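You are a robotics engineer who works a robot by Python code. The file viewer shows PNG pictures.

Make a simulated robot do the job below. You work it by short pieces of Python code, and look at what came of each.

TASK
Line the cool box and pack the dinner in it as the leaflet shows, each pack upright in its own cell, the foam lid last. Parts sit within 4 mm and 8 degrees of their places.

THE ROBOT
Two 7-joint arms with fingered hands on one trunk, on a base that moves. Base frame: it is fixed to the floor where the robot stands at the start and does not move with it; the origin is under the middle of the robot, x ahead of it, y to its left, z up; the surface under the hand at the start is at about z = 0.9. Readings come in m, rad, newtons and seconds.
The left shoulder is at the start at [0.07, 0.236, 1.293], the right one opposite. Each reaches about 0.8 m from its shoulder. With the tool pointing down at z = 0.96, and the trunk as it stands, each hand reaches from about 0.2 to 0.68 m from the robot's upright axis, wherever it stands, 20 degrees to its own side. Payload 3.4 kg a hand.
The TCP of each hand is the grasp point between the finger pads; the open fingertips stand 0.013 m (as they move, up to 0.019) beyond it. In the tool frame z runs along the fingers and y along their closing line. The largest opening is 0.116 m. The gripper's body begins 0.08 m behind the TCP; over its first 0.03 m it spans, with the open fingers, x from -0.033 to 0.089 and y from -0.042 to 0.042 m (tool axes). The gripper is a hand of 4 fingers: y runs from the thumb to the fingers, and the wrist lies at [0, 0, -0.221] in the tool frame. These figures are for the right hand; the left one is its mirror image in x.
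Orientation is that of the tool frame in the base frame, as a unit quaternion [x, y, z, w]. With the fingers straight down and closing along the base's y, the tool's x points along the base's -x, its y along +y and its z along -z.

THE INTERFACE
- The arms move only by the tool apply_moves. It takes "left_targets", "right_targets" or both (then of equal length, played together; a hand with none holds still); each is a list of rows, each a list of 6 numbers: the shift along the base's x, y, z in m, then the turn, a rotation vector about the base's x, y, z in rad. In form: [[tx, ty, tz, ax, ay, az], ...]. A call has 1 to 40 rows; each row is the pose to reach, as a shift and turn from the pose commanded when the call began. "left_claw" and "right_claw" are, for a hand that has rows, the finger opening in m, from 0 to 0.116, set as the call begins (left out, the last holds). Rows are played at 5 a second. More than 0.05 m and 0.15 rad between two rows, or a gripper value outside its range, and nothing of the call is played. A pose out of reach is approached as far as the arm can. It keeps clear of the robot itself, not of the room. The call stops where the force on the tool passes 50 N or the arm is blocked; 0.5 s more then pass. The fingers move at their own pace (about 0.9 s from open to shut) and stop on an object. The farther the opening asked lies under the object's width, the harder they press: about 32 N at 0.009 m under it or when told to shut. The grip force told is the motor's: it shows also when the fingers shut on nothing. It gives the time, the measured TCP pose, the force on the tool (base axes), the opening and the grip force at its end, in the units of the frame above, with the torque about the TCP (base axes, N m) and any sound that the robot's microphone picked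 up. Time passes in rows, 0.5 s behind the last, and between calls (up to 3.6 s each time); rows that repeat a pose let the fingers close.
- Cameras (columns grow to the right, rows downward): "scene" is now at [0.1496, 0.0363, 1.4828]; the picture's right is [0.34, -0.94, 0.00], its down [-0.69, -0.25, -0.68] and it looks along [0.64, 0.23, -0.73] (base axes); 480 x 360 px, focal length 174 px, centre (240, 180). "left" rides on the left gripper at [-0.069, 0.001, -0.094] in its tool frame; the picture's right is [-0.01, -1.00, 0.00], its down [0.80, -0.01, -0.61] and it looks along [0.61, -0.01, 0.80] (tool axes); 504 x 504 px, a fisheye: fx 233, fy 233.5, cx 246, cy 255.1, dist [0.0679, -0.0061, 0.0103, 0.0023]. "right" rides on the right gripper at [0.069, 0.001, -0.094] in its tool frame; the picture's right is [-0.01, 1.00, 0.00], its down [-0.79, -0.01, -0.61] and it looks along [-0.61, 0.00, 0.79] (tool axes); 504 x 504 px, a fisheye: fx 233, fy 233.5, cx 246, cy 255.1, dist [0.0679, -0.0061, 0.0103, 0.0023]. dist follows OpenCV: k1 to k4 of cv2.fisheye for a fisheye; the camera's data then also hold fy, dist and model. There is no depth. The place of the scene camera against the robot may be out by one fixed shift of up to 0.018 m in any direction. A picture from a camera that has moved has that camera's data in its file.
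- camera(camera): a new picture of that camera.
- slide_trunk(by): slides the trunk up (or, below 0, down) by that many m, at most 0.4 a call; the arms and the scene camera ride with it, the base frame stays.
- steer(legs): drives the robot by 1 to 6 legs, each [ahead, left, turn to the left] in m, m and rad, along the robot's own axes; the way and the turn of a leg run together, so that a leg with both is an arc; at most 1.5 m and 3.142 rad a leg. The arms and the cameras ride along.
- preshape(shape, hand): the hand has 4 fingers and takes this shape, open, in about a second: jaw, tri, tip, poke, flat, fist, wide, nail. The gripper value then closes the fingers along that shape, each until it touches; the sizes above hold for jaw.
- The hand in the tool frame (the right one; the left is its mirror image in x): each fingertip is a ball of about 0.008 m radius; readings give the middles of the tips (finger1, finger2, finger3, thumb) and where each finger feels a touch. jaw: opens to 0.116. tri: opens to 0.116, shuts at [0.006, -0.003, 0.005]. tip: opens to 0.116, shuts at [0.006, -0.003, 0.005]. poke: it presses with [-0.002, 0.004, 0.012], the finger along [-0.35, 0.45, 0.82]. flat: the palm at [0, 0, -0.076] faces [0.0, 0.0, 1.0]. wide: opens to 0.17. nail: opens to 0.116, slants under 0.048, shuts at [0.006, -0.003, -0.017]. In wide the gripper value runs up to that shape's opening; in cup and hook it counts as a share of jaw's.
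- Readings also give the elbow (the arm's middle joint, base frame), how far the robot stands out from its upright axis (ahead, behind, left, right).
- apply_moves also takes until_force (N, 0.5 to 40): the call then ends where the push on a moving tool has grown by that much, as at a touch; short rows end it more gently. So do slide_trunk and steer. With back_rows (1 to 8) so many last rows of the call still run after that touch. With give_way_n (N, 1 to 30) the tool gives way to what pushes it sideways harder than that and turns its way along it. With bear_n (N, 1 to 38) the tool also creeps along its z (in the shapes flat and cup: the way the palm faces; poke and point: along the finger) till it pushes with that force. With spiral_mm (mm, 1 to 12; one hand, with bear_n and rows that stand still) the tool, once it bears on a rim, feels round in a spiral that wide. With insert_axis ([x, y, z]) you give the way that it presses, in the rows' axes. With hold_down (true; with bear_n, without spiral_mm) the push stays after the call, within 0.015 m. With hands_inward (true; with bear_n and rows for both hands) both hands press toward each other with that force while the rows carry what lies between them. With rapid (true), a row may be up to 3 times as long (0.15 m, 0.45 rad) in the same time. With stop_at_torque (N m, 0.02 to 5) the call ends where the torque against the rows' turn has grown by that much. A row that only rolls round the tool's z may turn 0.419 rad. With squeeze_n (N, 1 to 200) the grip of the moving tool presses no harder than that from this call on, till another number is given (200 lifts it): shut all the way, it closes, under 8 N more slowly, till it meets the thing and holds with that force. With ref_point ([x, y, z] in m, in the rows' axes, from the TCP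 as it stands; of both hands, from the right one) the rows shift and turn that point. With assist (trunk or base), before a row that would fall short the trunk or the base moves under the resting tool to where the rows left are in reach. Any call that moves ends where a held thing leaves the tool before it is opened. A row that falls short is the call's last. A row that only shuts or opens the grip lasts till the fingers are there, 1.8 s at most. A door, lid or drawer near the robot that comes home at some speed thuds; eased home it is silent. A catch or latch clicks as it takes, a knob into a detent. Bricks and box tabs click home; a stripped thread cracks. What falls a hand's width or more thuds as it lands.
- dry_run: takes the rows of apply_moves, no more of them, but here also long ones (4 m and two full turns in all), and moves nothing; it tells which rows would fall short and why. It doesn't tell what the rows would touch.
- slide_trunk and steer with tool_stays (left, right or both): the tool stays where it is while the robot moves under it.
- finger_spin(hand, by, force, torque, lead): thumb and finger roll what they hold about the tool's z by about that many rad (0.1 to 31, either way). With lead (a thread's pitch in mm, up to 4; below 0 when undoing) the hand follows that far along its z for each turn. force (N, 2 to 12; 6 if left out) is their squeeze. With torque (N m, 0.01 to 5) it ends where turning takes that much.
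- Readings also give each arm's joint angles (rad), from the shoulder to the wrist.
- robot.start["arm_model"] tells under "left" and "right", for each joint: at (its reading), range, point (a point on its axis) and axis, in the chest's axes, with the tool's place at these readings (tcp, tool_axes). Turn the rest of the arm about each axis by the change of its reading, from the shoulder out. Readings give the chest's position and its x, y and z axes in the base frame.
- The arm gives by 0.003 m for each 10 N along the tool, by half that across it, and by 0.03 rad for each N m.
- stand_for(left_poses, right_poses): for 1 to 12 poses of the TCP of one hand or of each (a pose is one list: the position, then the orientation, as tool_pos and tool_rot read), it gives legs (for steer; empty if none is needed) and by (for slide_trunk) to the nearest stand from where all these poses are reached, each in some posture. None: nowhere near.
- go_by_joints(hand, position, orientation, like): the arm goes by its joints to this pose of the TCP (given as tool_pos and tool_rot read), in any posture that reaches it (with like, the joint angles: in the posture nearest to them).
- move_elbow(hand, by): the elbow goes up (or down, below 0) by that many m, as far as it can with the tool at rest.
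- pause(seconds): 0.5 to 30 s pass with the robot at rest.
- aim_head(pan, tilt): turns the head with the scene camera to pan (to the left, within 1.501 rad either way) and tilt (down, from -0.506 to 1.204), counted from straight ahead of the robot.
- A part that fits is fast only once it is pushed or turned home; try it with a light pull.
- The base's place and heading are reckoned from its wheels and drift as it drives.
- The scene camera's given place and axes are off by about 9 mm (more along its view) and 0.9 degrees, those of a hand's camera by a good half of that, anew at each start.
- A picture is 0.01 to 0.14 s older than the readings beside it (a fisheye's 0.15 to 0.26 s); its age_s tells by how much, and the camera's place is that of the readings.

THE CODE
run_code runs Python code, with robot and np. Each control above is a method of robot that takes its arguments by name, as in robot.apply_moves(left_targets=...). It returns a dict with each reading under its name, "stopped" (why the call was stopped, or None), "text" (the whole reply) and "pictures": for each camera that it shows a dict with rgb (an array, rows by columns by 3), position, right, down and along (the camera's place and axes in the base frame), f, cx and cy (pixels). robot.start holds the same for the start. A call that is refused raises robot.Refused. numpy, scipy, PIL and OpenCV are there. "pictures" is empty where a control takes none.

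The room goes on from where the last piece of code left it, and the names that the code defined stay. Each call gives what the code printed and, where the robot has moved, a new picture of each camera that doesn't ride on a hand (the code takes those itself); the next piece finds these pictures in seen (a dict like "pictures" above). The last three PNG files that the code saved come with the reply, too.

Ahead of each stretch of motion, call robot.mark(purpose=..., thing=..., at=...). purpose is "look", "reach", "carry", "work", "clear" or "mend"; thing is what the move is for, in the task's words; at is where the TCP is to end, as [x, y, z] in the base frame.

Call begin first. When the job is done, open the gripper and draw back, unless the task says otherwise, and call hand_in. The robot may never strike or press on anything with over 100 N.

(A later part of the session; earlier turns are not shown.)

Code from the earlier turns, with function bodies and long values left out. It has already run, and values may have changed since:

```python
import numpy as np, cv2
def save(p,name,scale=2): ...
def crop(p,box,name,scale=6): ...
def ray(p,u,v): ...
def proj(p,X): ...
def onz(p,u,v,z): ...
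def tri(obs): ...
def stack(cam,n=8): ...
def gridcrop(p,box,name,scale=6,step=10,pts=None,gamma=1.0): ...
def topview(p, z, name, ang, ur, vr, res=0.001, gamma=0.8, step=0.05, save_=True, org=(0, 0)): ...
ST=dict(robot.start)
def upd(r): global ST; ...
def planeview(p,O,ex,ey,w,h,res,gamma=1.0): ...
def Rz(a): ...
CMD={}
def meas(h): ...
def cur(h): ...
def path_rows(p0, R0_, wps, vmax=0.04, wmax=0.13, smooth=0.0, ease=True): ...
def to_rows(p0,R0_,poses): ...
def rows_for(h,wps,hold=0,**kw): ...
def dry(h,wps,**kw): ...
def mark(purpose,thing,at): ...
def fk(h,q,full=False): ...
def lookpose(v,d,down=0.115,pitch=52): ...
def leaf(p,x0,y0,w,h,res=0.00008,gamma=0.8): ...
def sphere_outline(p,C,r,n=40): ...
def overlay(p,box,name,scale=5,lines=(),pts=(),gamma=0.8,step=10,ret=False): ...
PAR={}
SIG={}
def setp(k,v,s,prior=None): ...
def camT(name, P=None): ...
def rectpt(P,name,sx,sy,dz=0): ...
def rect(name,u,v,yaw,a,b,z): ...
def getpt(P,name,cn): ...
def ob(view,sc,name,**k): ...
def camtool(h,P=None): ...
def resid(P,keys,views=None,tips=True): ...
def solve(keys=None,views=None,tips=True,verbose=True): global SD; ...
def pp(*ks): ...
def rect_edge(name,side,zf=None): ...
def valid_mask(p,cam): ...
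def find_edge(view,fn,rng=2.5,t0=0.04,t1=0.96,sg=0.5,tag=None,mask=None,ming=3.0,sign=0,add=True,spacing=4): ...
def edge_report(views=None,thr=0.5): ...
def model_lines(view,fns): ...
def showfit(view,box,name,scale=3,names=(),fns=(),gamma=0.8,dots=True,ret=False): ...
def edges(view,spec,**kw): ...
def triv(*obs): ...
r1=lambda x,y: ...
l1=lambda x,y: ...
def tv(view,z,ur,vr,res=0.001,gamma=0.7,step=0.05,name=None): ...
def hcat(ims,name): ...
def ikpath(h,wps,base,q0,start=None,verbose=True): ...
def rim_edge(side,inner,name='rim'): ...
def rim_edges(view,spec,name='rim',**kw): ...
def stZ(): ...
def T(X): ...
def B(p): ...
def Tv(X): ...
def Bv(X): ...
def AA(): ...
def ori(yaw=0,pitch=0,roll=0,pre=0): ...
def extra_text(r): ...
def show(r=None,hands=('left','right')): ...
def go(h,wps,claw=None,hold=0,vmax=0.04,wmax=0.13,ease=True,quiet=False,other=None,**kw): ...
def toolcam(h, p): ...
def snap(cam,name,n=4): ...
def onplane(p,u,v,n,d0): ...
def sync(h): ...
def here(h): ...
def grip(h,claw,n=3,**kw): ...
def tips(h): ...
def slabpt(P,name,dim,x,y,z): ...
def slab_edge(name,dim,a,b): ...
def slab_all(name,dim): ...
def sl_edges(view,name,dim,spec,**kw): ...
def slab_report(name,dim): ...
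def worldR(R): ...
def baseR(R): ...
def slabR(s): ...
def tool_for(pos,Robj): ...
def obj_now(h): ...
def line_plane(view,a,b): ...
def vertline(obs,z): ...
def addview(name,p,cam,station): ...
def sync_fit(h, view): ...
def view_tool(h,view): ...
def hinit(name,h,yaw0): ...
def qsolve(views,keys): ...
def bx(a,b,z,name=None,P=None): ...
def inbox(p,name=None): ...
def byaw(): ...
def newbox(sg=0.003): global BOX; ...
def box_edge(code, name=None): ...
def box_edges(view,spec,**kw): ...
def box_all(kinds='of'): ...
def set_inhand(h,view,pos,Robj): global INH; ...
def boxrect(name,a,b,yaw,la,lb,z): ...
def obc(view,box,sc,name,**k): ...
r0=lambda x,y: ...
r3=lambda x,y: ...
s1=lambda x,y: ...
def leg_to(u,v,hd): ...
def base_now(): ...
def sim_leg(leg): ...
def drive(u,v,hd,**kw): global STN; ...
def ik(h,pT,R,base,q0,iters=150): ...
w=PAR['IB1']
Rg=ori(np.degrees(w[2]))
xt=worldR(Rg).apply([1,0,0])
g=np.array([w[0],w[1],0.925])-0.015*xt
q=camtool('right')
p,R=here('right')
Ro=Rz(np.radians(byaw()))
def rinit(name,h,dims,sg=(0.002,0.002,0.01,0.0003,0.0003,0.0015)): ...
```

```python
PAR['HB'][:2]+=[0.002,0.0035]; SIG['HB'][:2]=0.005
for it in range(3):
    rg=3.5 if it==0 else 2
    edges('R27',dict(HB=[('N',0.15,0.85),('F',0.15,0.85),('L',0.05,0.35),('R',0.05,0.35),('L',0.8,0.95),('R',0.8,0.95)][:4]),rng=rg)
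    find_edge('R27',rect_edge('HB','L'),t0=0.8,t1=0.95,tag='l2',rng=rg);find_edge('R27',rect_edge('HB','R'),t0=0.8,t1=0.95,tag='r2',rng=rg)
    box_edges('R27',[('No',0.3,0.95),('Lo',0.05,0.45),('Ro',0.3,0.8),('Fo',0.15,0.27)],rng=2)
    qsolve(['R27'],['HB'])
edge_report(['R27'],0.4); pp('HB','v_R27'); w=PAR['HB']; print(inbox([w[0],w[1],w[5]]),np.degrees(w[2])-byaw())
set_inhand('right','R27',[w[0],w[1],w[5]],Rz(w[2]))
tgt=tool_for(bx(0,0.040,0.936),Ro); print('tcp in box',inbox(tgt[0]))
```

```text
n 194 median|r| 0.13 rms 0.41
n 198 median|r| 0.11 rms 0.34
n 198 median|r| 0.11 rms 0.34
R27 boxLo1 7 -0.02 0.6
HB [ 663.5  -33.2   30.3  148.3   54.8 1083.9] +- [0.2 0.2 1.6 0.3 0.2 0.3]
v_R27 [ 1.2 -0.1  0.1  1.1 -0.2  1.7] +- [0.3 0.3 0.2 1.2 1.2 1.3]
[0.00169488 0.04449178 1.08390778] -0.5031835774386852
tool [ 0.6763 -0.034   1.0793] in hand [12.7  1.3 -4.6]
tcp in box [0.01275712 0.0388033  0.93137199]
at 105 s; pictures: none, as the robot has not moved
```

```python
r=go('right',[tool_for(bx(0.0005,0.040,1.066),Ro)+(0.012,),tool_for(bx(0.0005,0.040,0.95),Ro)+(0.02,),tool_for(bx(0.0005,0.040,0.933),Ro)+(0.005,)],until_force=4)
print(sync('right'),inbox(obj_now('right')[0]))
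R28=snap('right','R28'); rinit('HB2','right',(0.148,0.055))
showfit('R28',(0,0,504,380),'a.png',2.5,['HB2','WF','WB','WL','WR'],box_all('of'))
```

```text
right err mm [-1.  -4.9  5.8] deg [ 0.01  0.07 -0.08]
["stopped in row 12 (right hand): the force on the tool changed by as much as was asked; the commanded pose now lies on the row's line, as far along as the tool got"]
t 111.5 stopped: stopped in row 12 (right hand): the force on the tool changed by as much as was asked; the commanded pose now lies on the row's line, as far along as the tool got
right T [ 0.6743 -0.0433  0.9342] F [ 0.4 -0.7 -0.1] M [0.07 0.06 0.01] open 0.0493 grip 18.5 q [ 1.31  0.21 -1.68  1.23 -1.76  1.34  2.73]
base [ 0.1684 -0.095 ] hd 8.18 chest z 1.3046
[ 0.67425606 -0.04258381  0.93385751] [-0.00065841  0.0358408   0.93852174]
R28 tool by cam [ 0.6743 -0.0426  0.9339] vs cmd mm [0. 0. 0.] deg [0. 0. 0.]
at 111 s; pictures: scene, a.png
```

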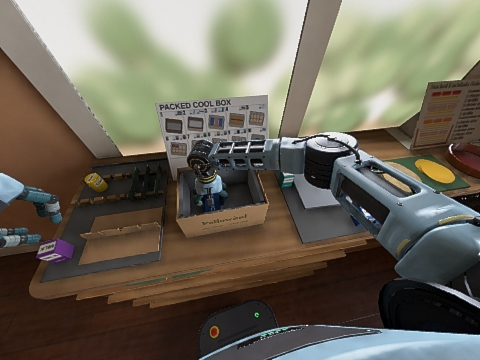

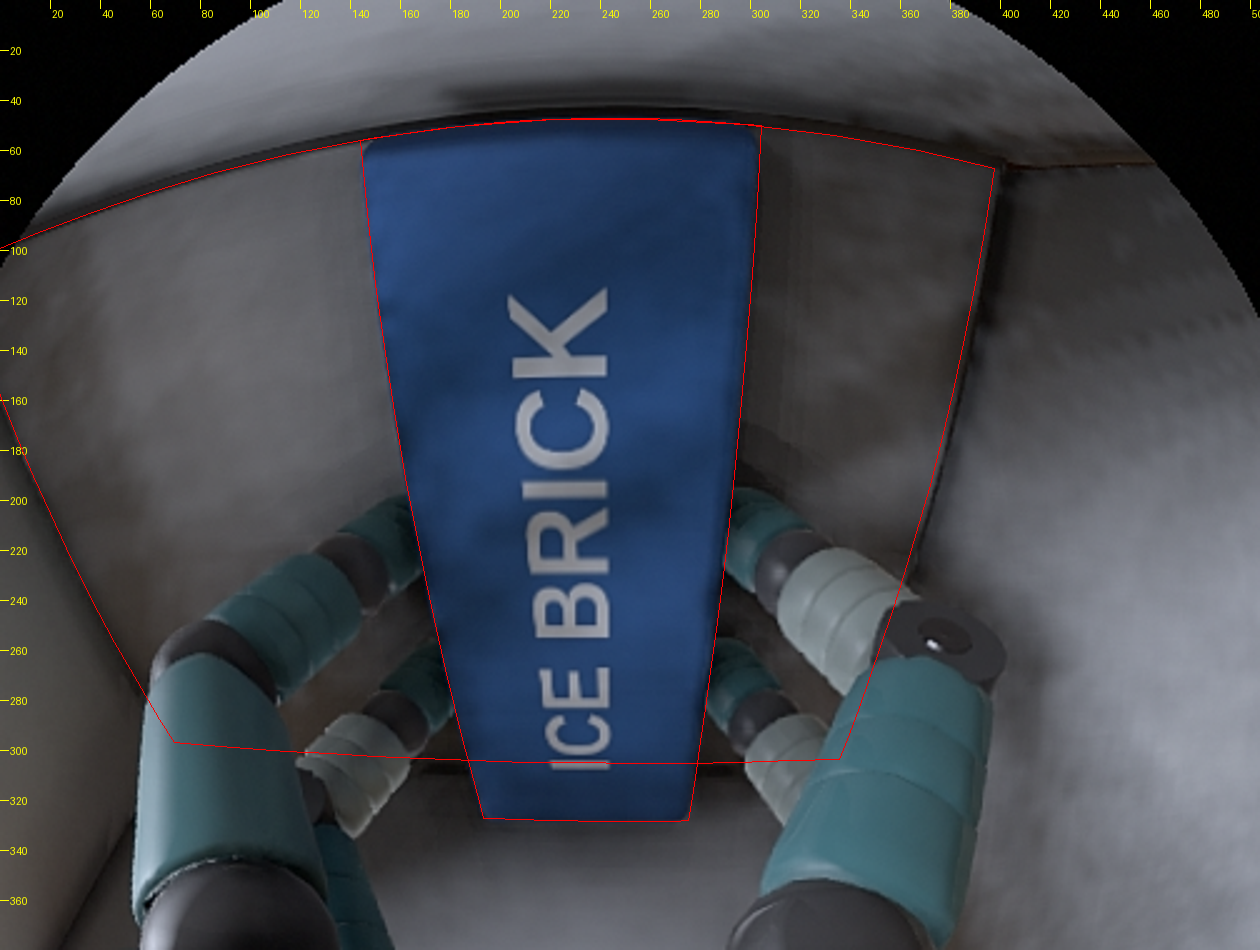

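```python
p,R=here('right'); pb=inbox(p); print(pb); Rd=ori(byaw())
mark('clear','ice brick',p+[0,0,0.022])
grip('right',0.063,n=1,quiet=True)
go('right',[(p+[0,0,0.023],R,0.012)],quiet=True)
mark('work','ice brick',bx(0.0128,0.026,0.936))
go('right',[(bx(0.0128,-0.018,0.957),Rd,0.016),(bx(0.0128,-0.018,0.936),Rd,0.01)],claw=0.004,until_force=4)
R29=snap('right','R29')
showfit('R29',(0,0,504,380),'a.png',2.5,['HB2'],box_all('f'))
```

```text
[0.01208636 0.03465308 0.93385751]
right err mm [ 1.1 -1.7  0.2] deg [-0.04 -0.23 -0.06]
t 116.9 stopped: None
right T [ 0.6781 -0.0969  0.9362] F [ 0.4 -1.2  3.7] M [ 0.08 -0.01  0.01] open 0.0041 grip 0.1 q [ 1.32  0.4  -1.68  1.39 -1.77  1.33  2.71]
base [ 0.1684 -0.095 ] hd 8.18 chest z 1.3044
R29 tool by cam [ 0.6773 -0.0975  0.9359] vs cmd mm [ 0.2 -2.3 -0.1] deg [ 0.08 -0.06 -0.03]
at 117 s; pictures: scene, a.png
```

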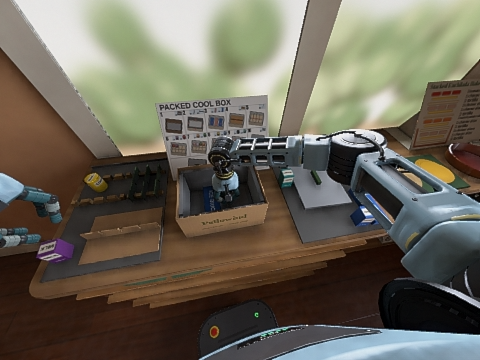

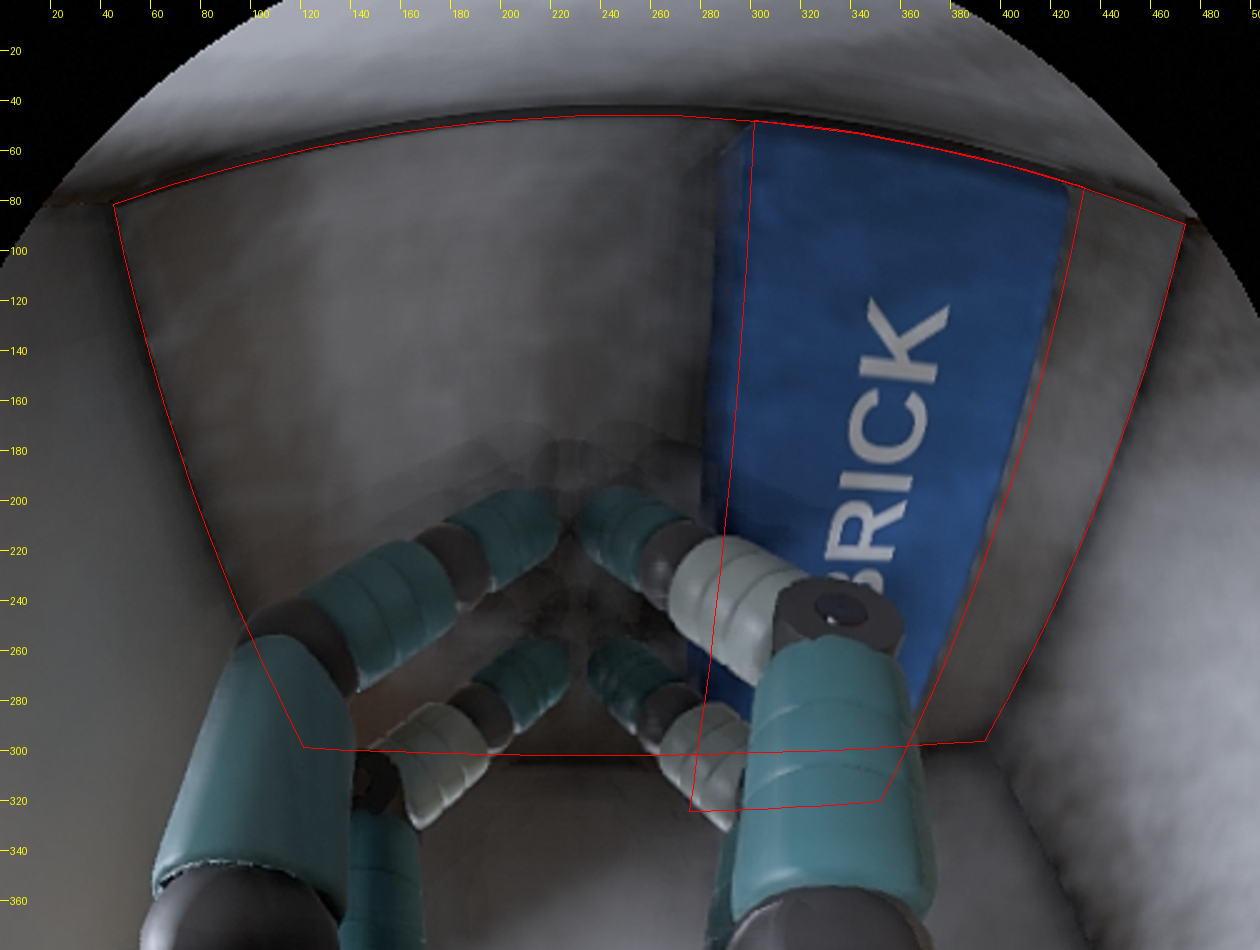

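```python
print(ST['text'])
print([onplane(q,x,y,[1,0,0],0.019).round(4).tolist() for x,y in [(246,211),(266,226),(290,237),(335,252),(362,250),(209,211),(180,226),(115,262)]])
```

```text
clock: 116.9
left_tool_pos: [0.3812, 0.4592, 1.1531]
left_tool_rot: [-0.662, 0.75, 0.002, 0.001]
left_ft_force: [-0.4, -0.3, 0.2]
left_moment: [0.0, 0.0, 0.01]
left_opening: 0.0261
left_grip_force: 0.0
left_shape: jaw
left_fingertips: [[-0.0194, 0.0216, 0.005], [0.0189, 0.0215, 0.0033], [0.0189, -0.0206, 0.0051], [-0.0189, -0.0205, 0.0057]]
left_joint angles: [1.278, 1.297, -1.016, 2.028, -1.527, 1.85, 0.063]
left_elbow: [0.0875, 0.4825, 1.2919]
right_tool_pos: [0.6637, 0.1595, 0.9362]
right_tool_rot: [-0.207, 0.978, 0.0, 0.002]
right_ft_force: [0.8, -1.0, 3.7]
right_moment: [0.08, 0.02, 0.01]
right_opening: 0.0041
right_grip_force: 0.1
right_shape: jaw
right_fingertips: [[0.019, 0.0085, 0.0038], [-0.0191, 0.009, 0.0042], [-0.0188, -0.0096, 0.0053], [0.0189, -0.0102, 0.0049]]
right_touch: [[0.0191, 0.0269, -0.0059], [-0.0191, 0.0275, -0.0052], -, -]
right_joint angles: [1.319, 0.396, -1.677, 1.393, -1.773, 1.328, 2.714]
right_elbow: [0.6284, -0.1351, 1.2367]
right joints allow a turn about the tool's z of: [0.349, -5.585]
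trunk travel left (down, up): [-0.811, 0.129]
robot x, y, heading: [0.1895, -0.0275, 0.522]
stands out: [0.55, 0.263, 0.564, 0.382]
chest position: [0.1932, -0.0252, 1.3044]
chest axes: [[0.8648, 0.5022, -0.0023], [-0.5022, 0.8648, -0.0006], [0.0017, 0.0017, 1.0]]
head pan, tilt: [-0.298, 0.901]
[[0.019, 0.0091, 0.005], [0.019, 0.0176, -0.0091], [0.019, 0.0266, -0.0175], [0.019, 0.0424, -0.0275], [0.019, 0.0543, -0.0262], [0.019, -0.0086, 0.0055], [0.019, -0.0197, -0.0082], [0.019, -0.0397, -0.0331]]
at 117 s; pictures: none, as the robot has not moved
```

```python
Rp=ori(byaw(),0,18)
r=go('right',[(bx(0.0128,-0.0185,0.938),ori(byaw(),0,7),0.01),(bx(0.0128,-0.016,0.9345),Rp,0.01),(bx(0.0128,0.0275,0.9345),Rp,0.005)],until_force=6,hold=1)
print(ST.get('right_touch'))
```

```text
right err mm [ 0.9 -2.1 -0.6] deg [-0.03 -0.15 -0.14]
t 121.0 stopped: None
right T [ 0.6762 -0.0518  0.9339] F [ 0.6 -1.1  1.2] M [-0.01 -0.04 -0.02] open 0.0041 grip 0.1 q [ 1.22  0.46 -1.57  1.42 -1.71  1.09  2.62]
base [ 0.1684 -0.095 ] hd 8.18 chest z 1.3044
[[0.0185, 0.0228, -0.0006], [-0.0192, 0.0224, -0.0006], None, None]
at 121 s; pictures: scene
```

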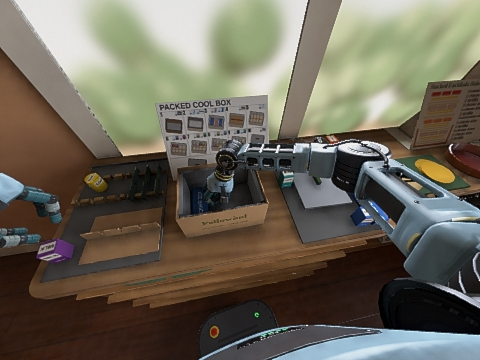

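```python
R30=snap('right','R30'); S30=snap('scene','S30')
boxrect('I1',0,0.074,0,0.148,0.055,0.938)
showfit('R30',(0,0,504,380),'a.png',3,['I1'],box_all('f'),gamma=0.6)
showfit('S30',(160,140,290,250),'b.png',8,['I1'],box_all('o'),gamma=0.6)
```

```text
R30 tool by cam [ 0.6759 -0.0515  0.9342] vs cmd mm [ 0.6 -1.8 -0.3] deg [-0.08 -0.02 -0.01]
at 121 s; pictures: a.png, b.png
```

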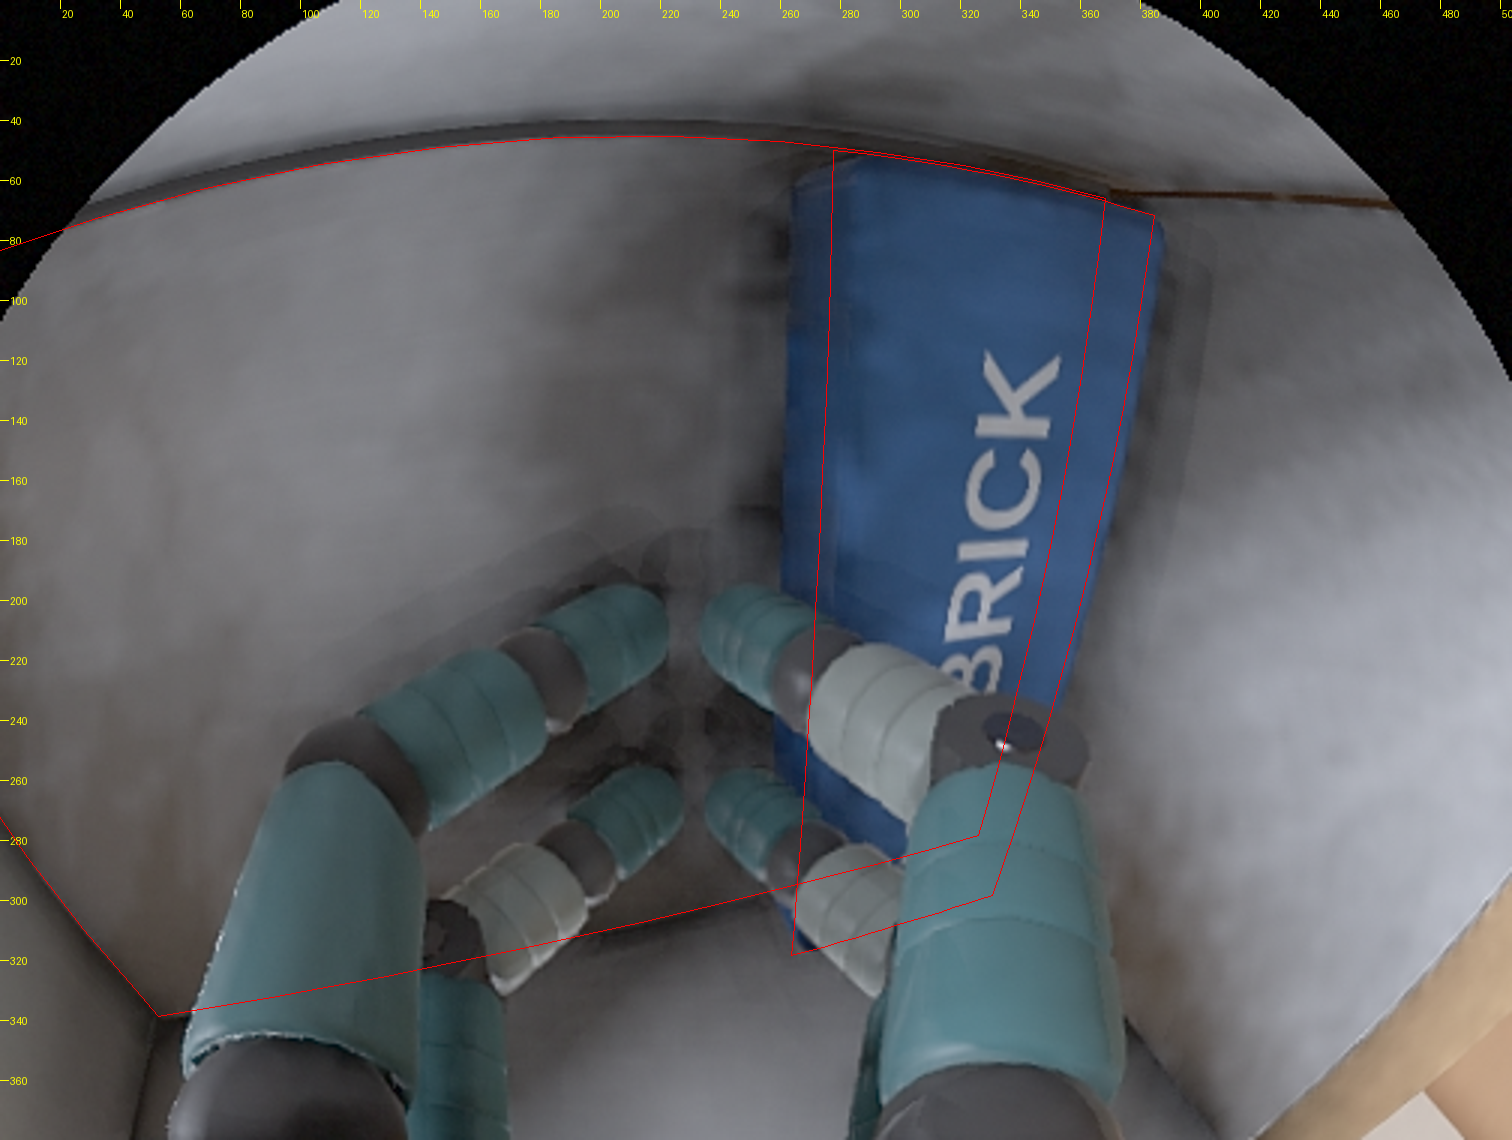

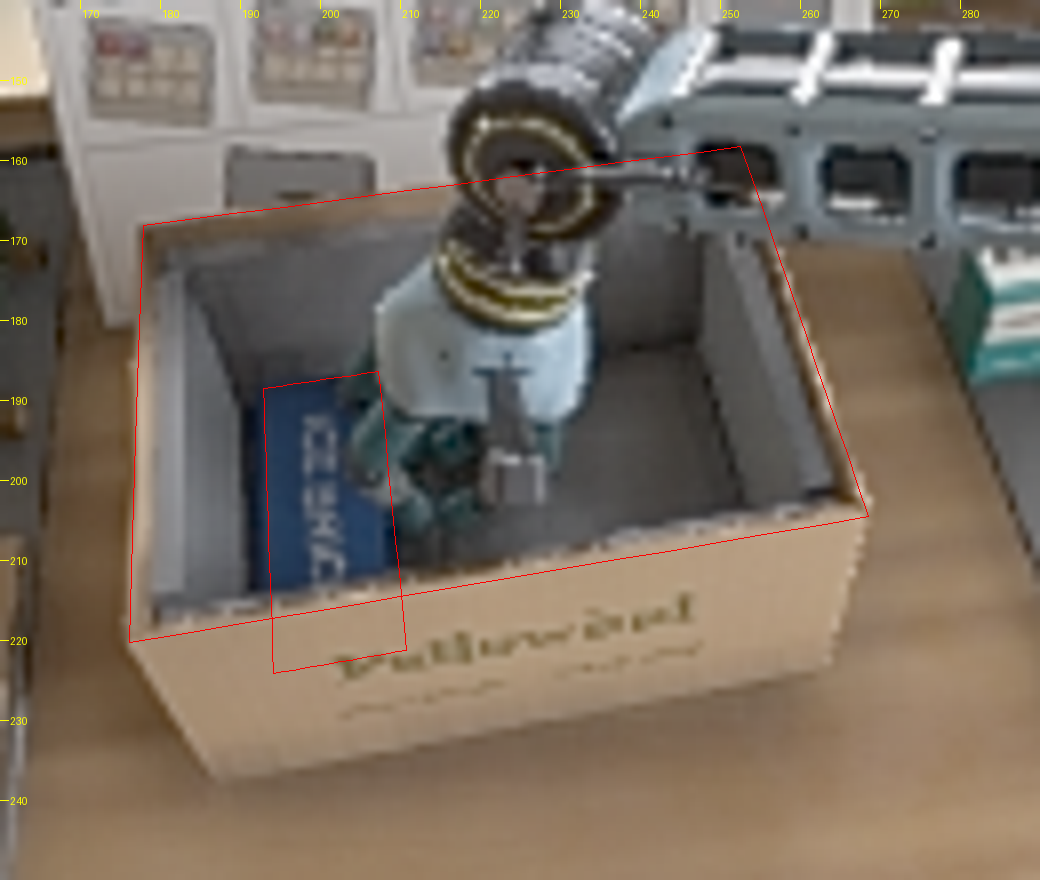

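```python
SIG['I1']=np.array([0.004,0.004,0.03,0.0003,0.0003,0.0006]); PAR['I1'][1]+=0.002
for it in range(3):
    edges('R30',dict(I1=[('L',0.1,0.5),('N',0.3,0.8)]),rng=2.5,ming=0.8)
    find_edge('R30',rect_edge('I1','R',lambda P:P['floor'][5]+0.002),t0=0.1,t1=0.4,tag='bot',rng=3,ming=0.8)
    box_edges('R30',[('Nf',0.25,0.65),('Rf',0.75,0.97),('Ff',0.35,0.5)],rng=2.2,ming=0.8)
    qsolve(['R30'],['I1'])
edge_report(['R30'],0.3); pp('v_R30'); w=PAR['I1']; print(inbox([w[0],w[1],w[5]]),np.degrees(w[2])-byaw())
showfit('R30',(0,30,420,350),'a.png',3,['I1'],box_all('f'),gamma=0.6)
```

```text
n 116 median|r| 0.2 rms 0.54
n 114 median|r| 0.22 rms 0.54
n 114 median|r| 0.21 rms 0.53
R30 boxFf2 5 -0.42 0.89
v_R30 [-0.3 -0.2  0.1  0.  -0.3  0.7] +- [0.4 0.3 0.2 1.4 1.3 1.4]
[-0.00034214  0.07675696  0.93720695] -0.5665973459433011
at 121 s; pictures: a.png
```

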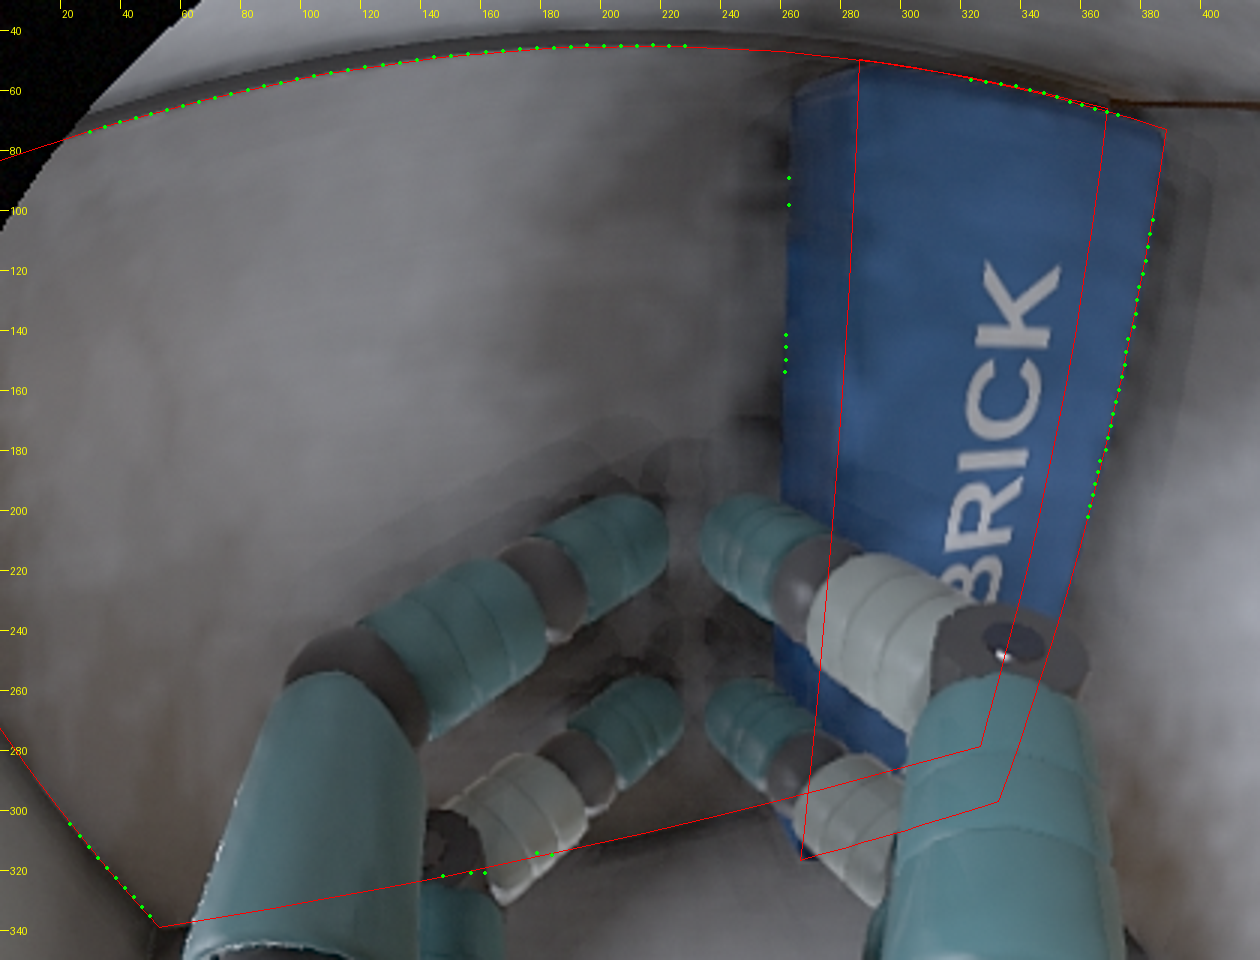

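```python
w=PAR['IB2']; Rg=ori(np.degrees(w[2])); xt=worldR(Rg).apply([1,0,0]); g=np.array([w[0],w[1],0.926])-0.014*xt
mark('clear','ice brick',bx(0.014,0.0,1.06))
go('right',[(bx(0.0128,0.018,0.942),Rp,0.012),(bx(0.015,0.005,1.0),ori(byaw(),0,8))],quiet=True)
mark('reach','second ice brick',g)
go('right',[(bx(0.015,-0.02,1.07),Rd),((0.63,-0.40,1.07),Rg),(g+[0,0,0.095],Rg)],claw=0.066)
```

```text
right err mm [ 3.4 -0.3 -0.4] deg [ 0.17 -0.38 -0.25]
t 127.1 stopped: None
right T [ 0.5963 -0.6178  1.0206] F [ 0.7 -0.2  0. ] M [-0.01 -0.04 -0.01] open 0.0658 grip 0.1 q [ 1.31  1.74 -1.53  1.6  -1.53  1.34  1.54]
base [ 0.1684 -0.095 ] hd 8.18 chest z 1.3004
at 127 s; pictures: scene
```

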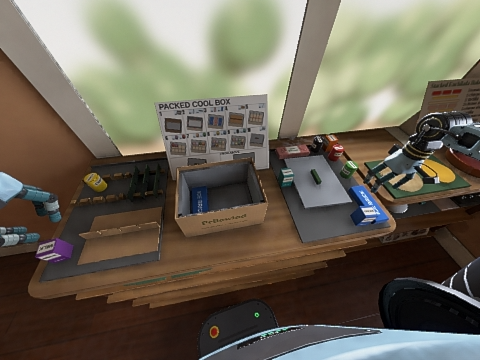

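```python
R31=snap('right','R31')
showfit('R31',(0,0,504,380),'a.png',3,['IB2','lid','MT'])
```

```text
R31 tool by cam [ 0.5971 -0.6201  1.021 ] vs cmd mm [ 4.3 -2.7  0. ] deg [ 0.01 -0.25 -0.21]
at 127 s; pictures: a.png
```

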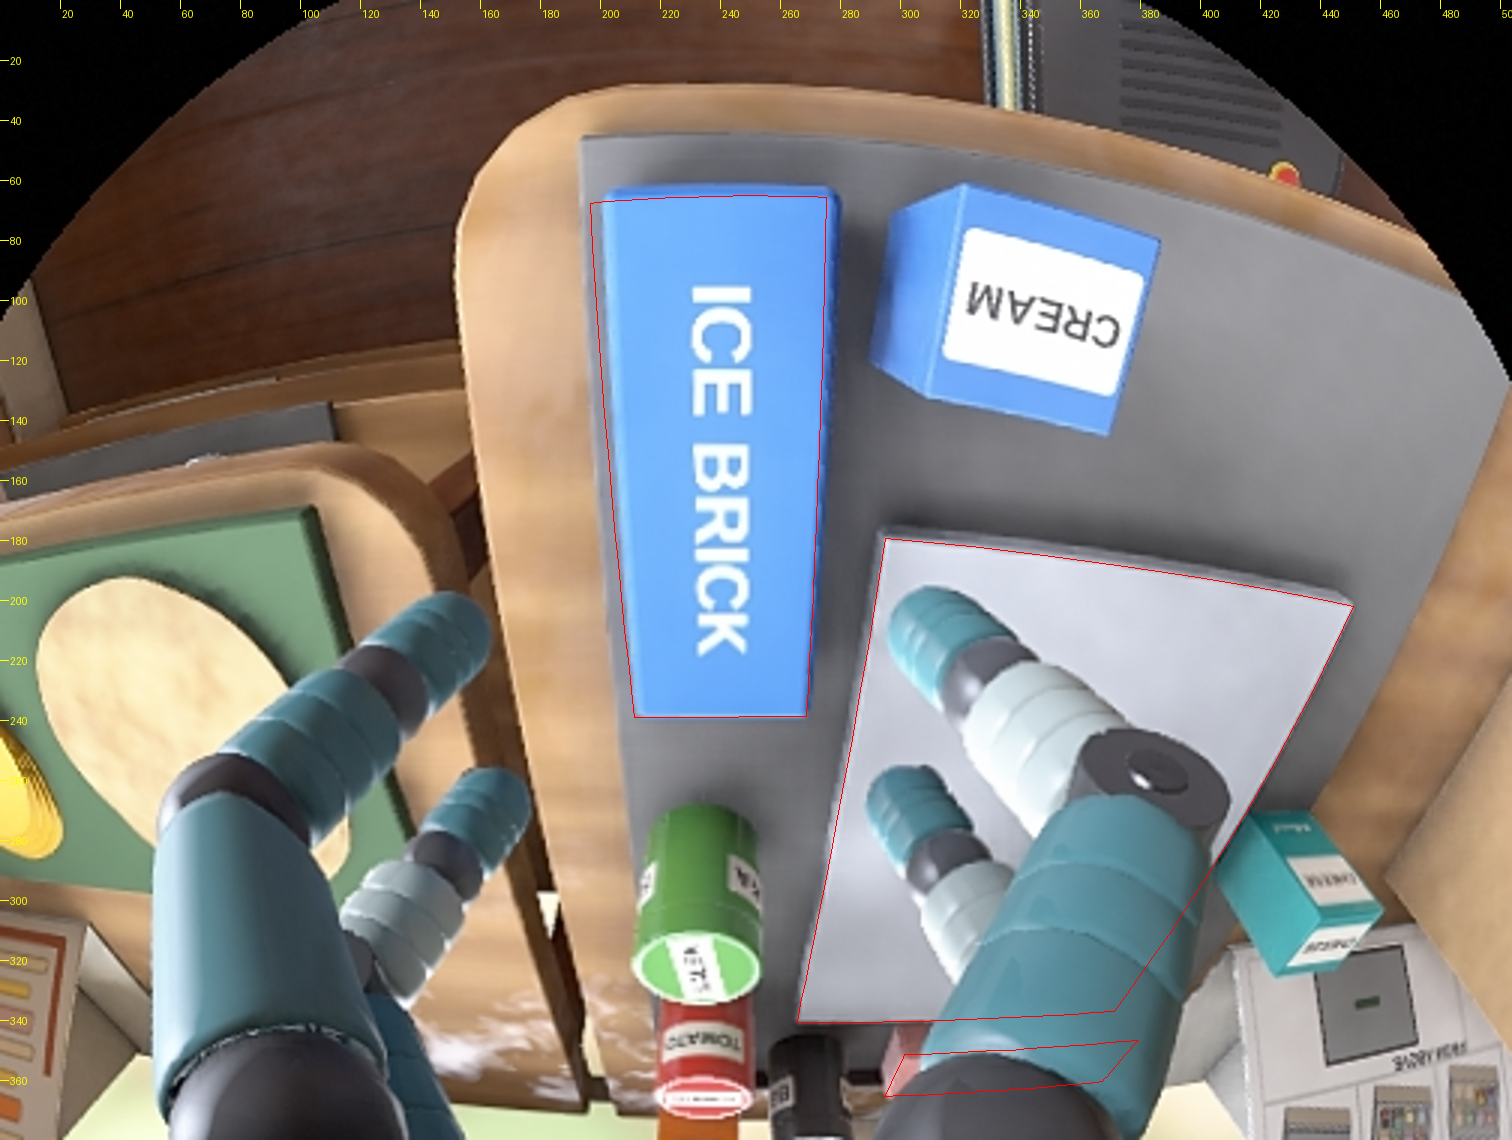

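```python
setp('IB2',[0.578,-0.6155,0.03,0.148,0.0552,0.929],[0.004,0.004,0.03,0.0003,0.0003,0.0008])
for it in range(3):
    edges('R31',dict(IB2='NFLR',lid=[('R',0.05,0.95),('F',0.05,0.25)]),rng=3 if it==0 else 2)
    qsolve(['R31'],['IB2'])
edge_report(['R31'],0.35); pp('IB2','v_R31')
w=PAR['IB2']; Rg=ori(np.degrees(w[2])); xt=worldR(Rg).apply([1,0,0]); g=np.array([w[0],w[1]-0.0005,0.927])-0.013*xt
print(sync_fit('right','R31'),g,'lid corner',rectpt(PAR,'lid',-1,-1))
C=camT('R31'); print('cream top',[onz(C,x/3,y/3,0.969).round(4).tolist() for x,y in [(965,184),(1161,239),(1108,436),(928,396)]])
go('right',[(g+[0,0,0.03],Rg,0.03),(g+[0,0,0.008],Rg,0.012),(g,Rg,0.006)],claw=0.063,until_force=5)
R32=snap('right','R32'); print(ST.get('right_touch'))
showfit('R32',(50,0,450,380),'a.png',2.5,['IB2','lid'])
```

```text
n 169 median|r| 0.35 rms 0.75
n 169 median|r| 0.33 rms 0.58
n 169 median|r| 0.33 rms 0.58
R31 IB2F 13 -0.41 0.1
R31 IB2L 40 -0.49 0.6
R31 IB2R 40 0.35 0.16
R31 lidR 36 0.1 0.81
IB2 [ 577.2 -616.3   28.4  148.5   54.5  930. ] +- [0.6 0.3 3.1 0.3 0.2 0.4]
v_R31 [ 0.4 -0.2  0.9 -0.4  1.  -0.5] +- [0.4 0.5 0.6 1.2 1.3 1.4]
[ 0.59751859 -0.61958622  1.02021605] [ 0.59023184 -0.61645518  0.927     ] lid corner [ 0.59486718 -0.56746425  0.91706966]
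cream top [[0.5038, -0.5719, 0.969], [0.5062, -0.53, 0.969], [0.5487, -0.5329, 0.969], [0.5457, -0.5742, 0.969]]
right err mm [-5.2  1.8 -0.5] deg [ 0.05 -0.36  0.07]
t 131.5 stopped: None
right T [ 0.585  -0.6147  0.9265] F [-0.4 -0.   0.1] M [-0.01 -0.01  0.  ] open 0.0629 grip 0.2 q [ 1.16  1.66 -1.68  1.54 -1.51  1.05  1.56]
base [ 0.1684 -0.095 ] hd 8.18 chest z 1.3004
R32 tool by cam [ 0.5862 -0.6142  0.9267] vs cmd mm [-4.   2.2 -0.3] deg [ 0.18 -0.12  0.17]
[[0.0185, 0.0228, -0.0006], [-0.0192, 0.0224, -0.0006], None, None]
at 132 s; pictures: scene, a.png
```

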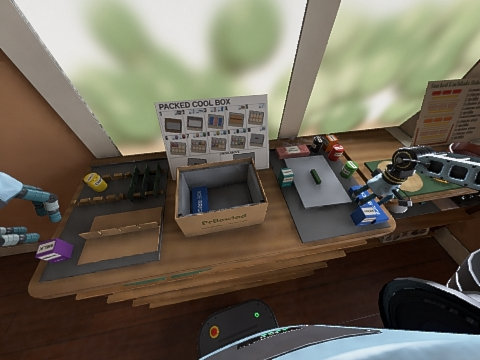

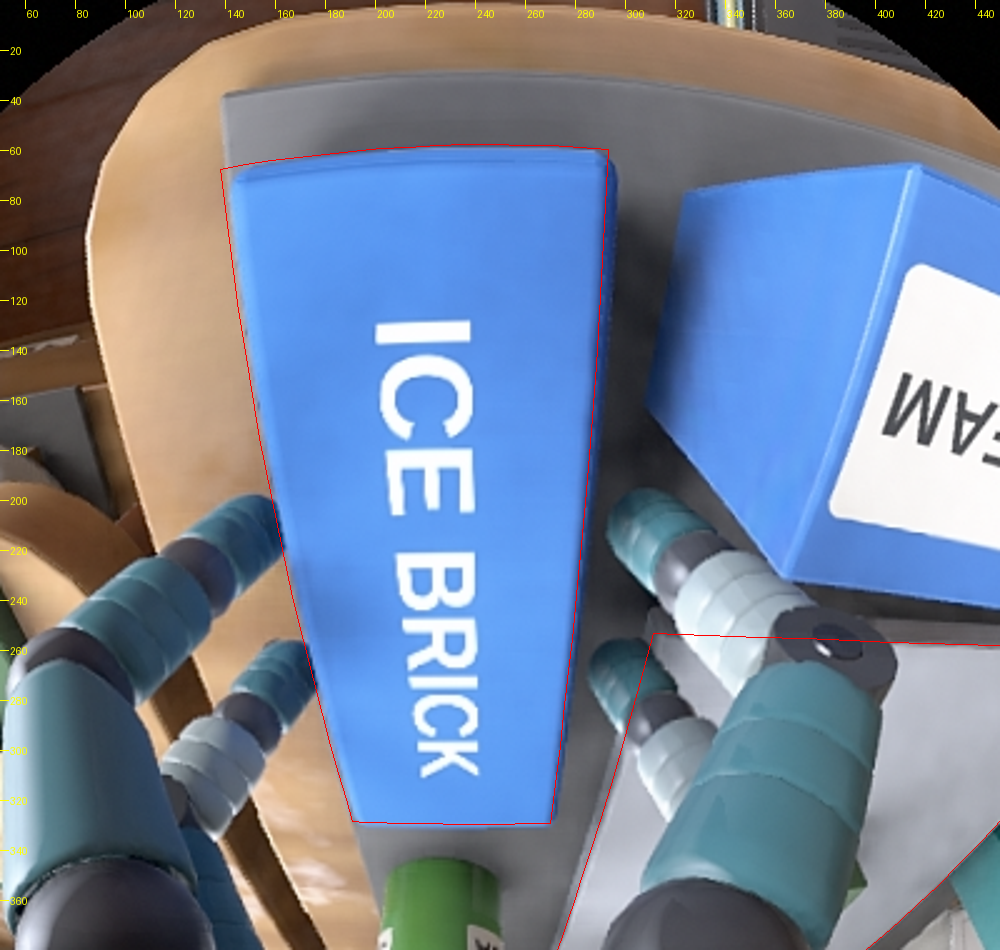

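```python
p,R=here('right')
go('right',[(p+[0.0045,-0.001,0],R)],quiet=True)
grip('right',0.0,squeeze_n=18,n=2); print(ST['right_touch'])
R33=snap('right','R33'); tp=T(toolcam('right',R33)[0])
p,R=here('right'); CMD['right']=(B(tp),R); p=tp
INH=(np.array([tp[0]-PAR['IB2'][0],0.0005,-0.003]),worldR(R).inv()*Rz(PAR['IB2'][2])); print(INH[0])
Ro=Rz(np.radians(byaw()))
if all(t is not None for t in ST['right_touch']):
    mark('carry','second ice brick',bx(0.014,-0.043,0.934))
    go('right',[(p+[0,0,0.03],R,0.02),(p+[0.0,0.0,0.09],R),((0.61,-0.50,1.078),R),tool_for(bx(0,-0.043,1.082),Ro)])
```

```text
right err mm [-4.9  1.6 -0.8] deg [ 0.17 -0.38  0.19]
t 133.4 stopped: None
right T [ 0.5898 -0.6159  0.9262] F [-0.1  0.  -0.1] M [ 0.02 -0.02  0.01] open 0.0503 grip 18.0 q [ 1.16  1.64 -1.68  1.52 -1.51  1.05  1.55]
base [ 0.1684 -0.095 ] hd 8.18 chest z 1.3004
[[0.0192, 0.0277, 0.0053], [-0.0194, 0.0277, 0.0057], [-0.019, -0.0285, 0.0044], [0.0195, -0.0276, 0.0049]]
R33 tool by cam [ 0.5895 -0.615   0.9259] vs cmd mm [-5.2  2.4 -1.1] deg [ 0.22 -0.19  0.16]
[ 0.01230073  0.0005     -0.003     ]
right err mm [-1.3 -0.1  3.3] deg [-0.21  0.15 -0.06]
t 137.6 stopped: None
right T [ 0.6762 -0.1208  1.0823] F [ 0.3  1.1 -2.1] M [-0.01 -0.04 -0.01] open 0.05 grip 18.1 q [ 1.46  0.52 -1.42  1.58 -1.67  1.67  2.73]
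base [ 0.1684 -0.095 ] hd 8.3 chest z 1.3018
at 138 s; pictures: scene
```

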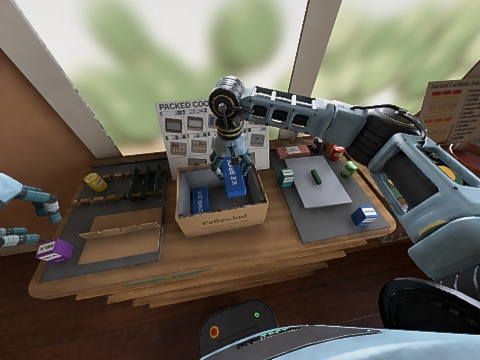

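```python
R34=snap('right','R34'); rinit('HB3','right',(0.1483,0.0548),sg=(0.005,0.005,0.02,0.0003,0.0003,0.002))
def fit_held_rect(view,name,rg0=5):
    for it in range(4):
        rg=rg0 if it==0 else 3 if it==1 else 2
        for i,(s,a,b) in enumerate([('N',0.15,0.85),('F',0.15,0.85),('L',0.05,0.35),('R',0.05,0.35),('L',0.8,0.95),('R',0.8,0.95)]):
            find_edge(view,rect_edge(name,s),t0=a,t1=b,tag=name+str(i),rng=rg)
        box_edges(view,BE,rng=min(rg,2.5))
        solve(keys=['v_'+view,name],views=[view],tips=False,verbose=it==3)
    edge_report([view],0.4); pp('v_'+view); w=PAR[name]; print(inbox([w[0],w[1],w[5]]).round(4),round(np.degrees(w[2])-byaw(),2))
BE=[('No',0.1,0.8),('Lo',0.15,0.5),('Ro',0.05,0.5),('Fo',0.45,0.55)]
fit_held_rect('R34','HB3')
showfit('R34',(0,0,504,380),'a.png',2.5,['HB3','I1'],box_all('o'))
```

```text
R34 tool by cam [ 0.6774 -0.1206  1.0818] vs cmd mm [-0.1  0.1  2.8] deg [-0.28  0.23 -0.1 ]
n 216 median|r| 0.17 rms 0.48
R34 boxFo3 4 1.3 0.66
v_R34 [ 0.7 -1.6  0.1 -0.8 -0.8  1.2] +- [0.3 0.2 0.2 1.2 1.2 1.3]
[-0.0011 -0.0417  1.0846] -0.43
at 138 s; pictures: a.png
```

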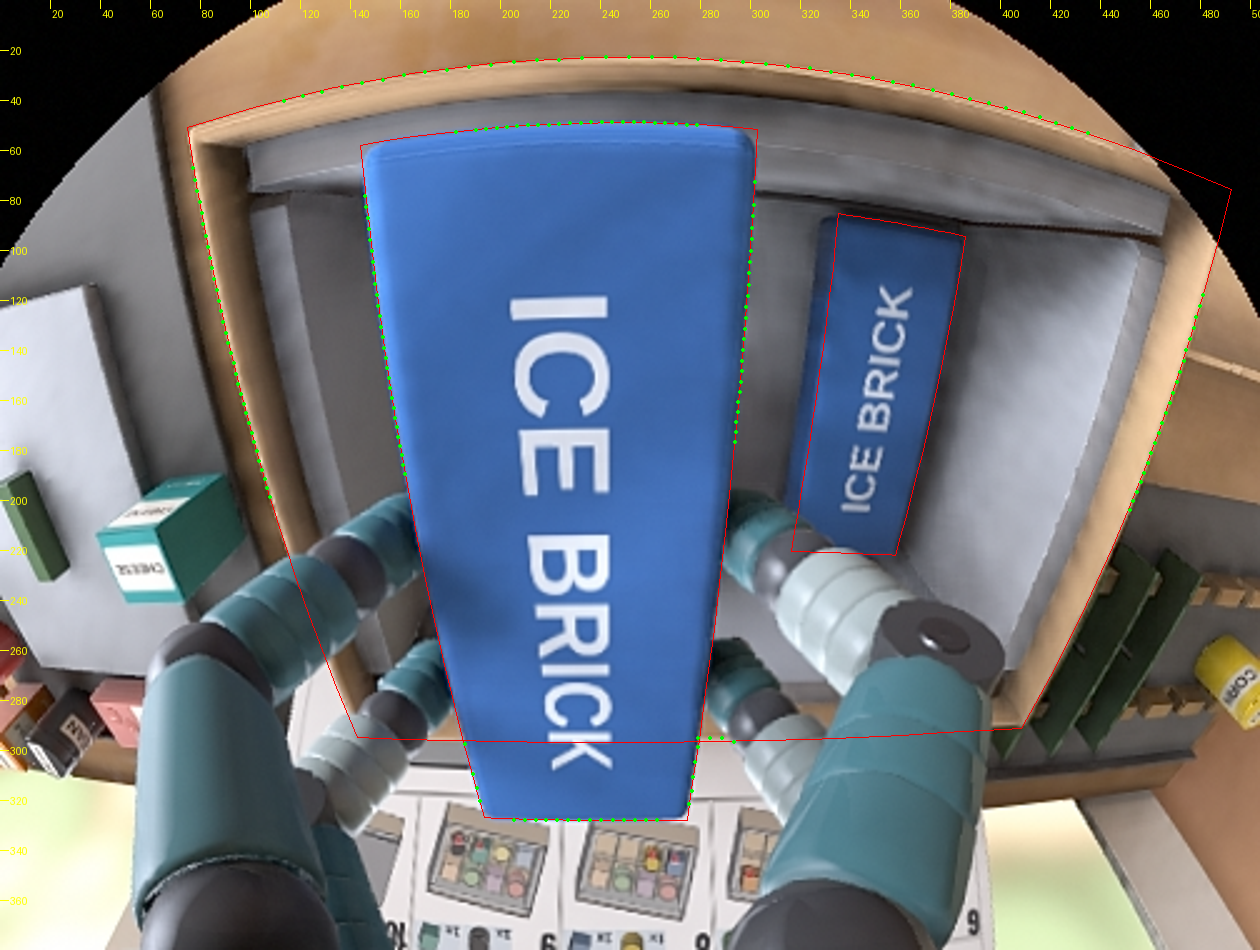

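```python
w=PAR['HB3']; set_inhand('right','R34',[w[0],w[1],w[5]],Rz(w[2]))
r=go('right',[tool_for(bx(0.001,-0.040,1.066),Ro)+(0.012,),tool_for(bx(0.001,-0.040,0.95),Ro)+(0.02,),tool_for(bx(0.001,-0.040,0.934),Ro)+(0.005,)],until_force=4)
print(sync('right'),inbox(obj_now('right')[0]))
R35=snap('right','R35'); rinit('HB4','right',(0.1483,0.0548))
showfit('R35',(0,0,504,380),'a.png',2,['HB4','I1'],box_all('f'),gamma=0.6)
```

```text
tool [ 0.6762 -0.12    1.0808] in hand [12.2  1.  -3.8]
right err mm [ 1.3 -0.3  3.7] deg [0.43 0.02 0.13]
["stopped in row 12 (right hand): the force on the tool changed by as much as was asked; the commanded pose now lies on the row's line, as far along as the tool got"]
t 144.4 stopped: stopped in row 12 (right hand): the force on the tool changed by as much as was asked; the commanded pose now lies on the row's line, as far along as the tool got
right T [ 0.6795 -0.1184  0.9339] F [-0.1 -1.1  0.2] M [ 0.   -0.04 -0.01] open 0.05 grip 18.2 q [ 1.24  0.46 -1.57  1.43 -1.85  1.38  2.66]
base [ 0.1684 -0.095 ] hd 8.18 chest z 1.3032
[ 0.68021754 -0.11727578  0.93493023] [ 0.00295563 -0.0393245   0.93877066]
R35 tool by cam [ 0.6802 -0.1173  0.9349] vs cmd mm [0. 0. 0.] deg [0. 0. 0.]
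at 144 s; pictures: scene, a.png
```

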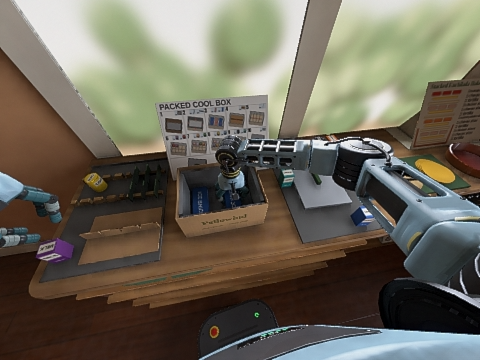

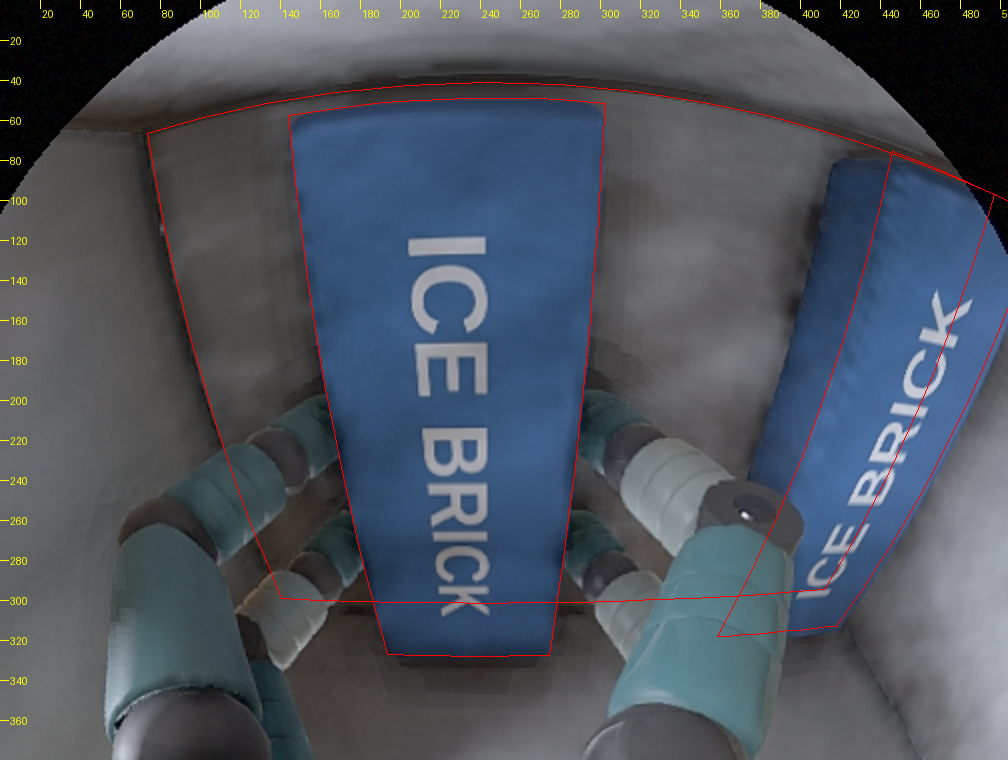

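```python
SIG['HB4']=np.array([0.002,0.002,0.02,0.0003,0.0003,0.001])
BE=[('Nf',0.1,0.2),('Nf',0.5,0.75),('Rf',0.1,0.6)]
for it in range(2):
    for i,(s,a,b) in enumerate([('N',0.15,0.85),('F',0.15,0.85),('L',0.05,0.35),('R',0.05,0.35)]): find_edge('R35',rect_edge('HB4',s),t0=a,t1=b,tag='h%d'%i,rng=2,ming=0.8)
    box_edges('R35',BE,rng=2,ming=0.8); edges('R35',dict(I1=[('F',0.3,0.9)]),ming=0.8); qsolve(['R35'],['HB4'])
w=PAR['HB4']; cb=inbox([w[0],w[1],w[5]]); print(cb,np.degrees(w[2])-byaw()); sync_fit('right','R35')
p,R=here('right'); print(inbox(p))
mark('clear','second ice brick',p+[0,0,0.022])
grip('right',0.063,n=1,quiet=True)
go('right',[(p+[0,0,0.024],R,0.012)],quiet=True)
b0=cb[1]+0.0275+0.027; a0=0.0128+cb[0]
mark('work','second ice brick',bx(0.0128,-0.024,0.935))
R8=ori(byaw(),0,-8); Rp=ori(byaw(),0,-18)
go('right',[(bx(a0,b0,0.959),R8,0.016),(bx(a0,b0,0.938),R8,0.01),(bx(a0,b0-0.004,0.937),R8,0.005),(bx(a0-0.6*cb[0],b0-0.025,0.9355),ori(byaw(),0,-14),0.005),(bx(0.0128,-0.023,0.935),Rp,0.005)],claw=0.004,until_force=6,hold=1)
print(ST['right_touch'])
```

```text
n 174 median|r| 0.13 rms 0.54
n 175 median|r| 0.13 rms 0.66
[ 0.00220689 -0.03924005  0.93820717] 0.09179272564960961
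[ 0.01442548 -0.04022909  0.93423055]
right err mm [ 0.2 -2.  -0.4] deg [-0.33  0.17  0.33]
t 152.6 stopped: None
right T [ 0.6774 -0.1022  0.9346] F [-0.1  0.3  0.9] M [-0.04 -0.05  0.02] open 0.0034 grip 0.0 q [ 1.29  0.16 -1.68  1.16 -1.9   1.62  2.73]
base [ 0.1684 -0.095 ] hd 8.3 chest z 1.3025
[None, None, [-0.0198, -0.0231, 0.0004], [0.0177, -0.0241, -0.0001]]
at 153 s; pictures: scene
```

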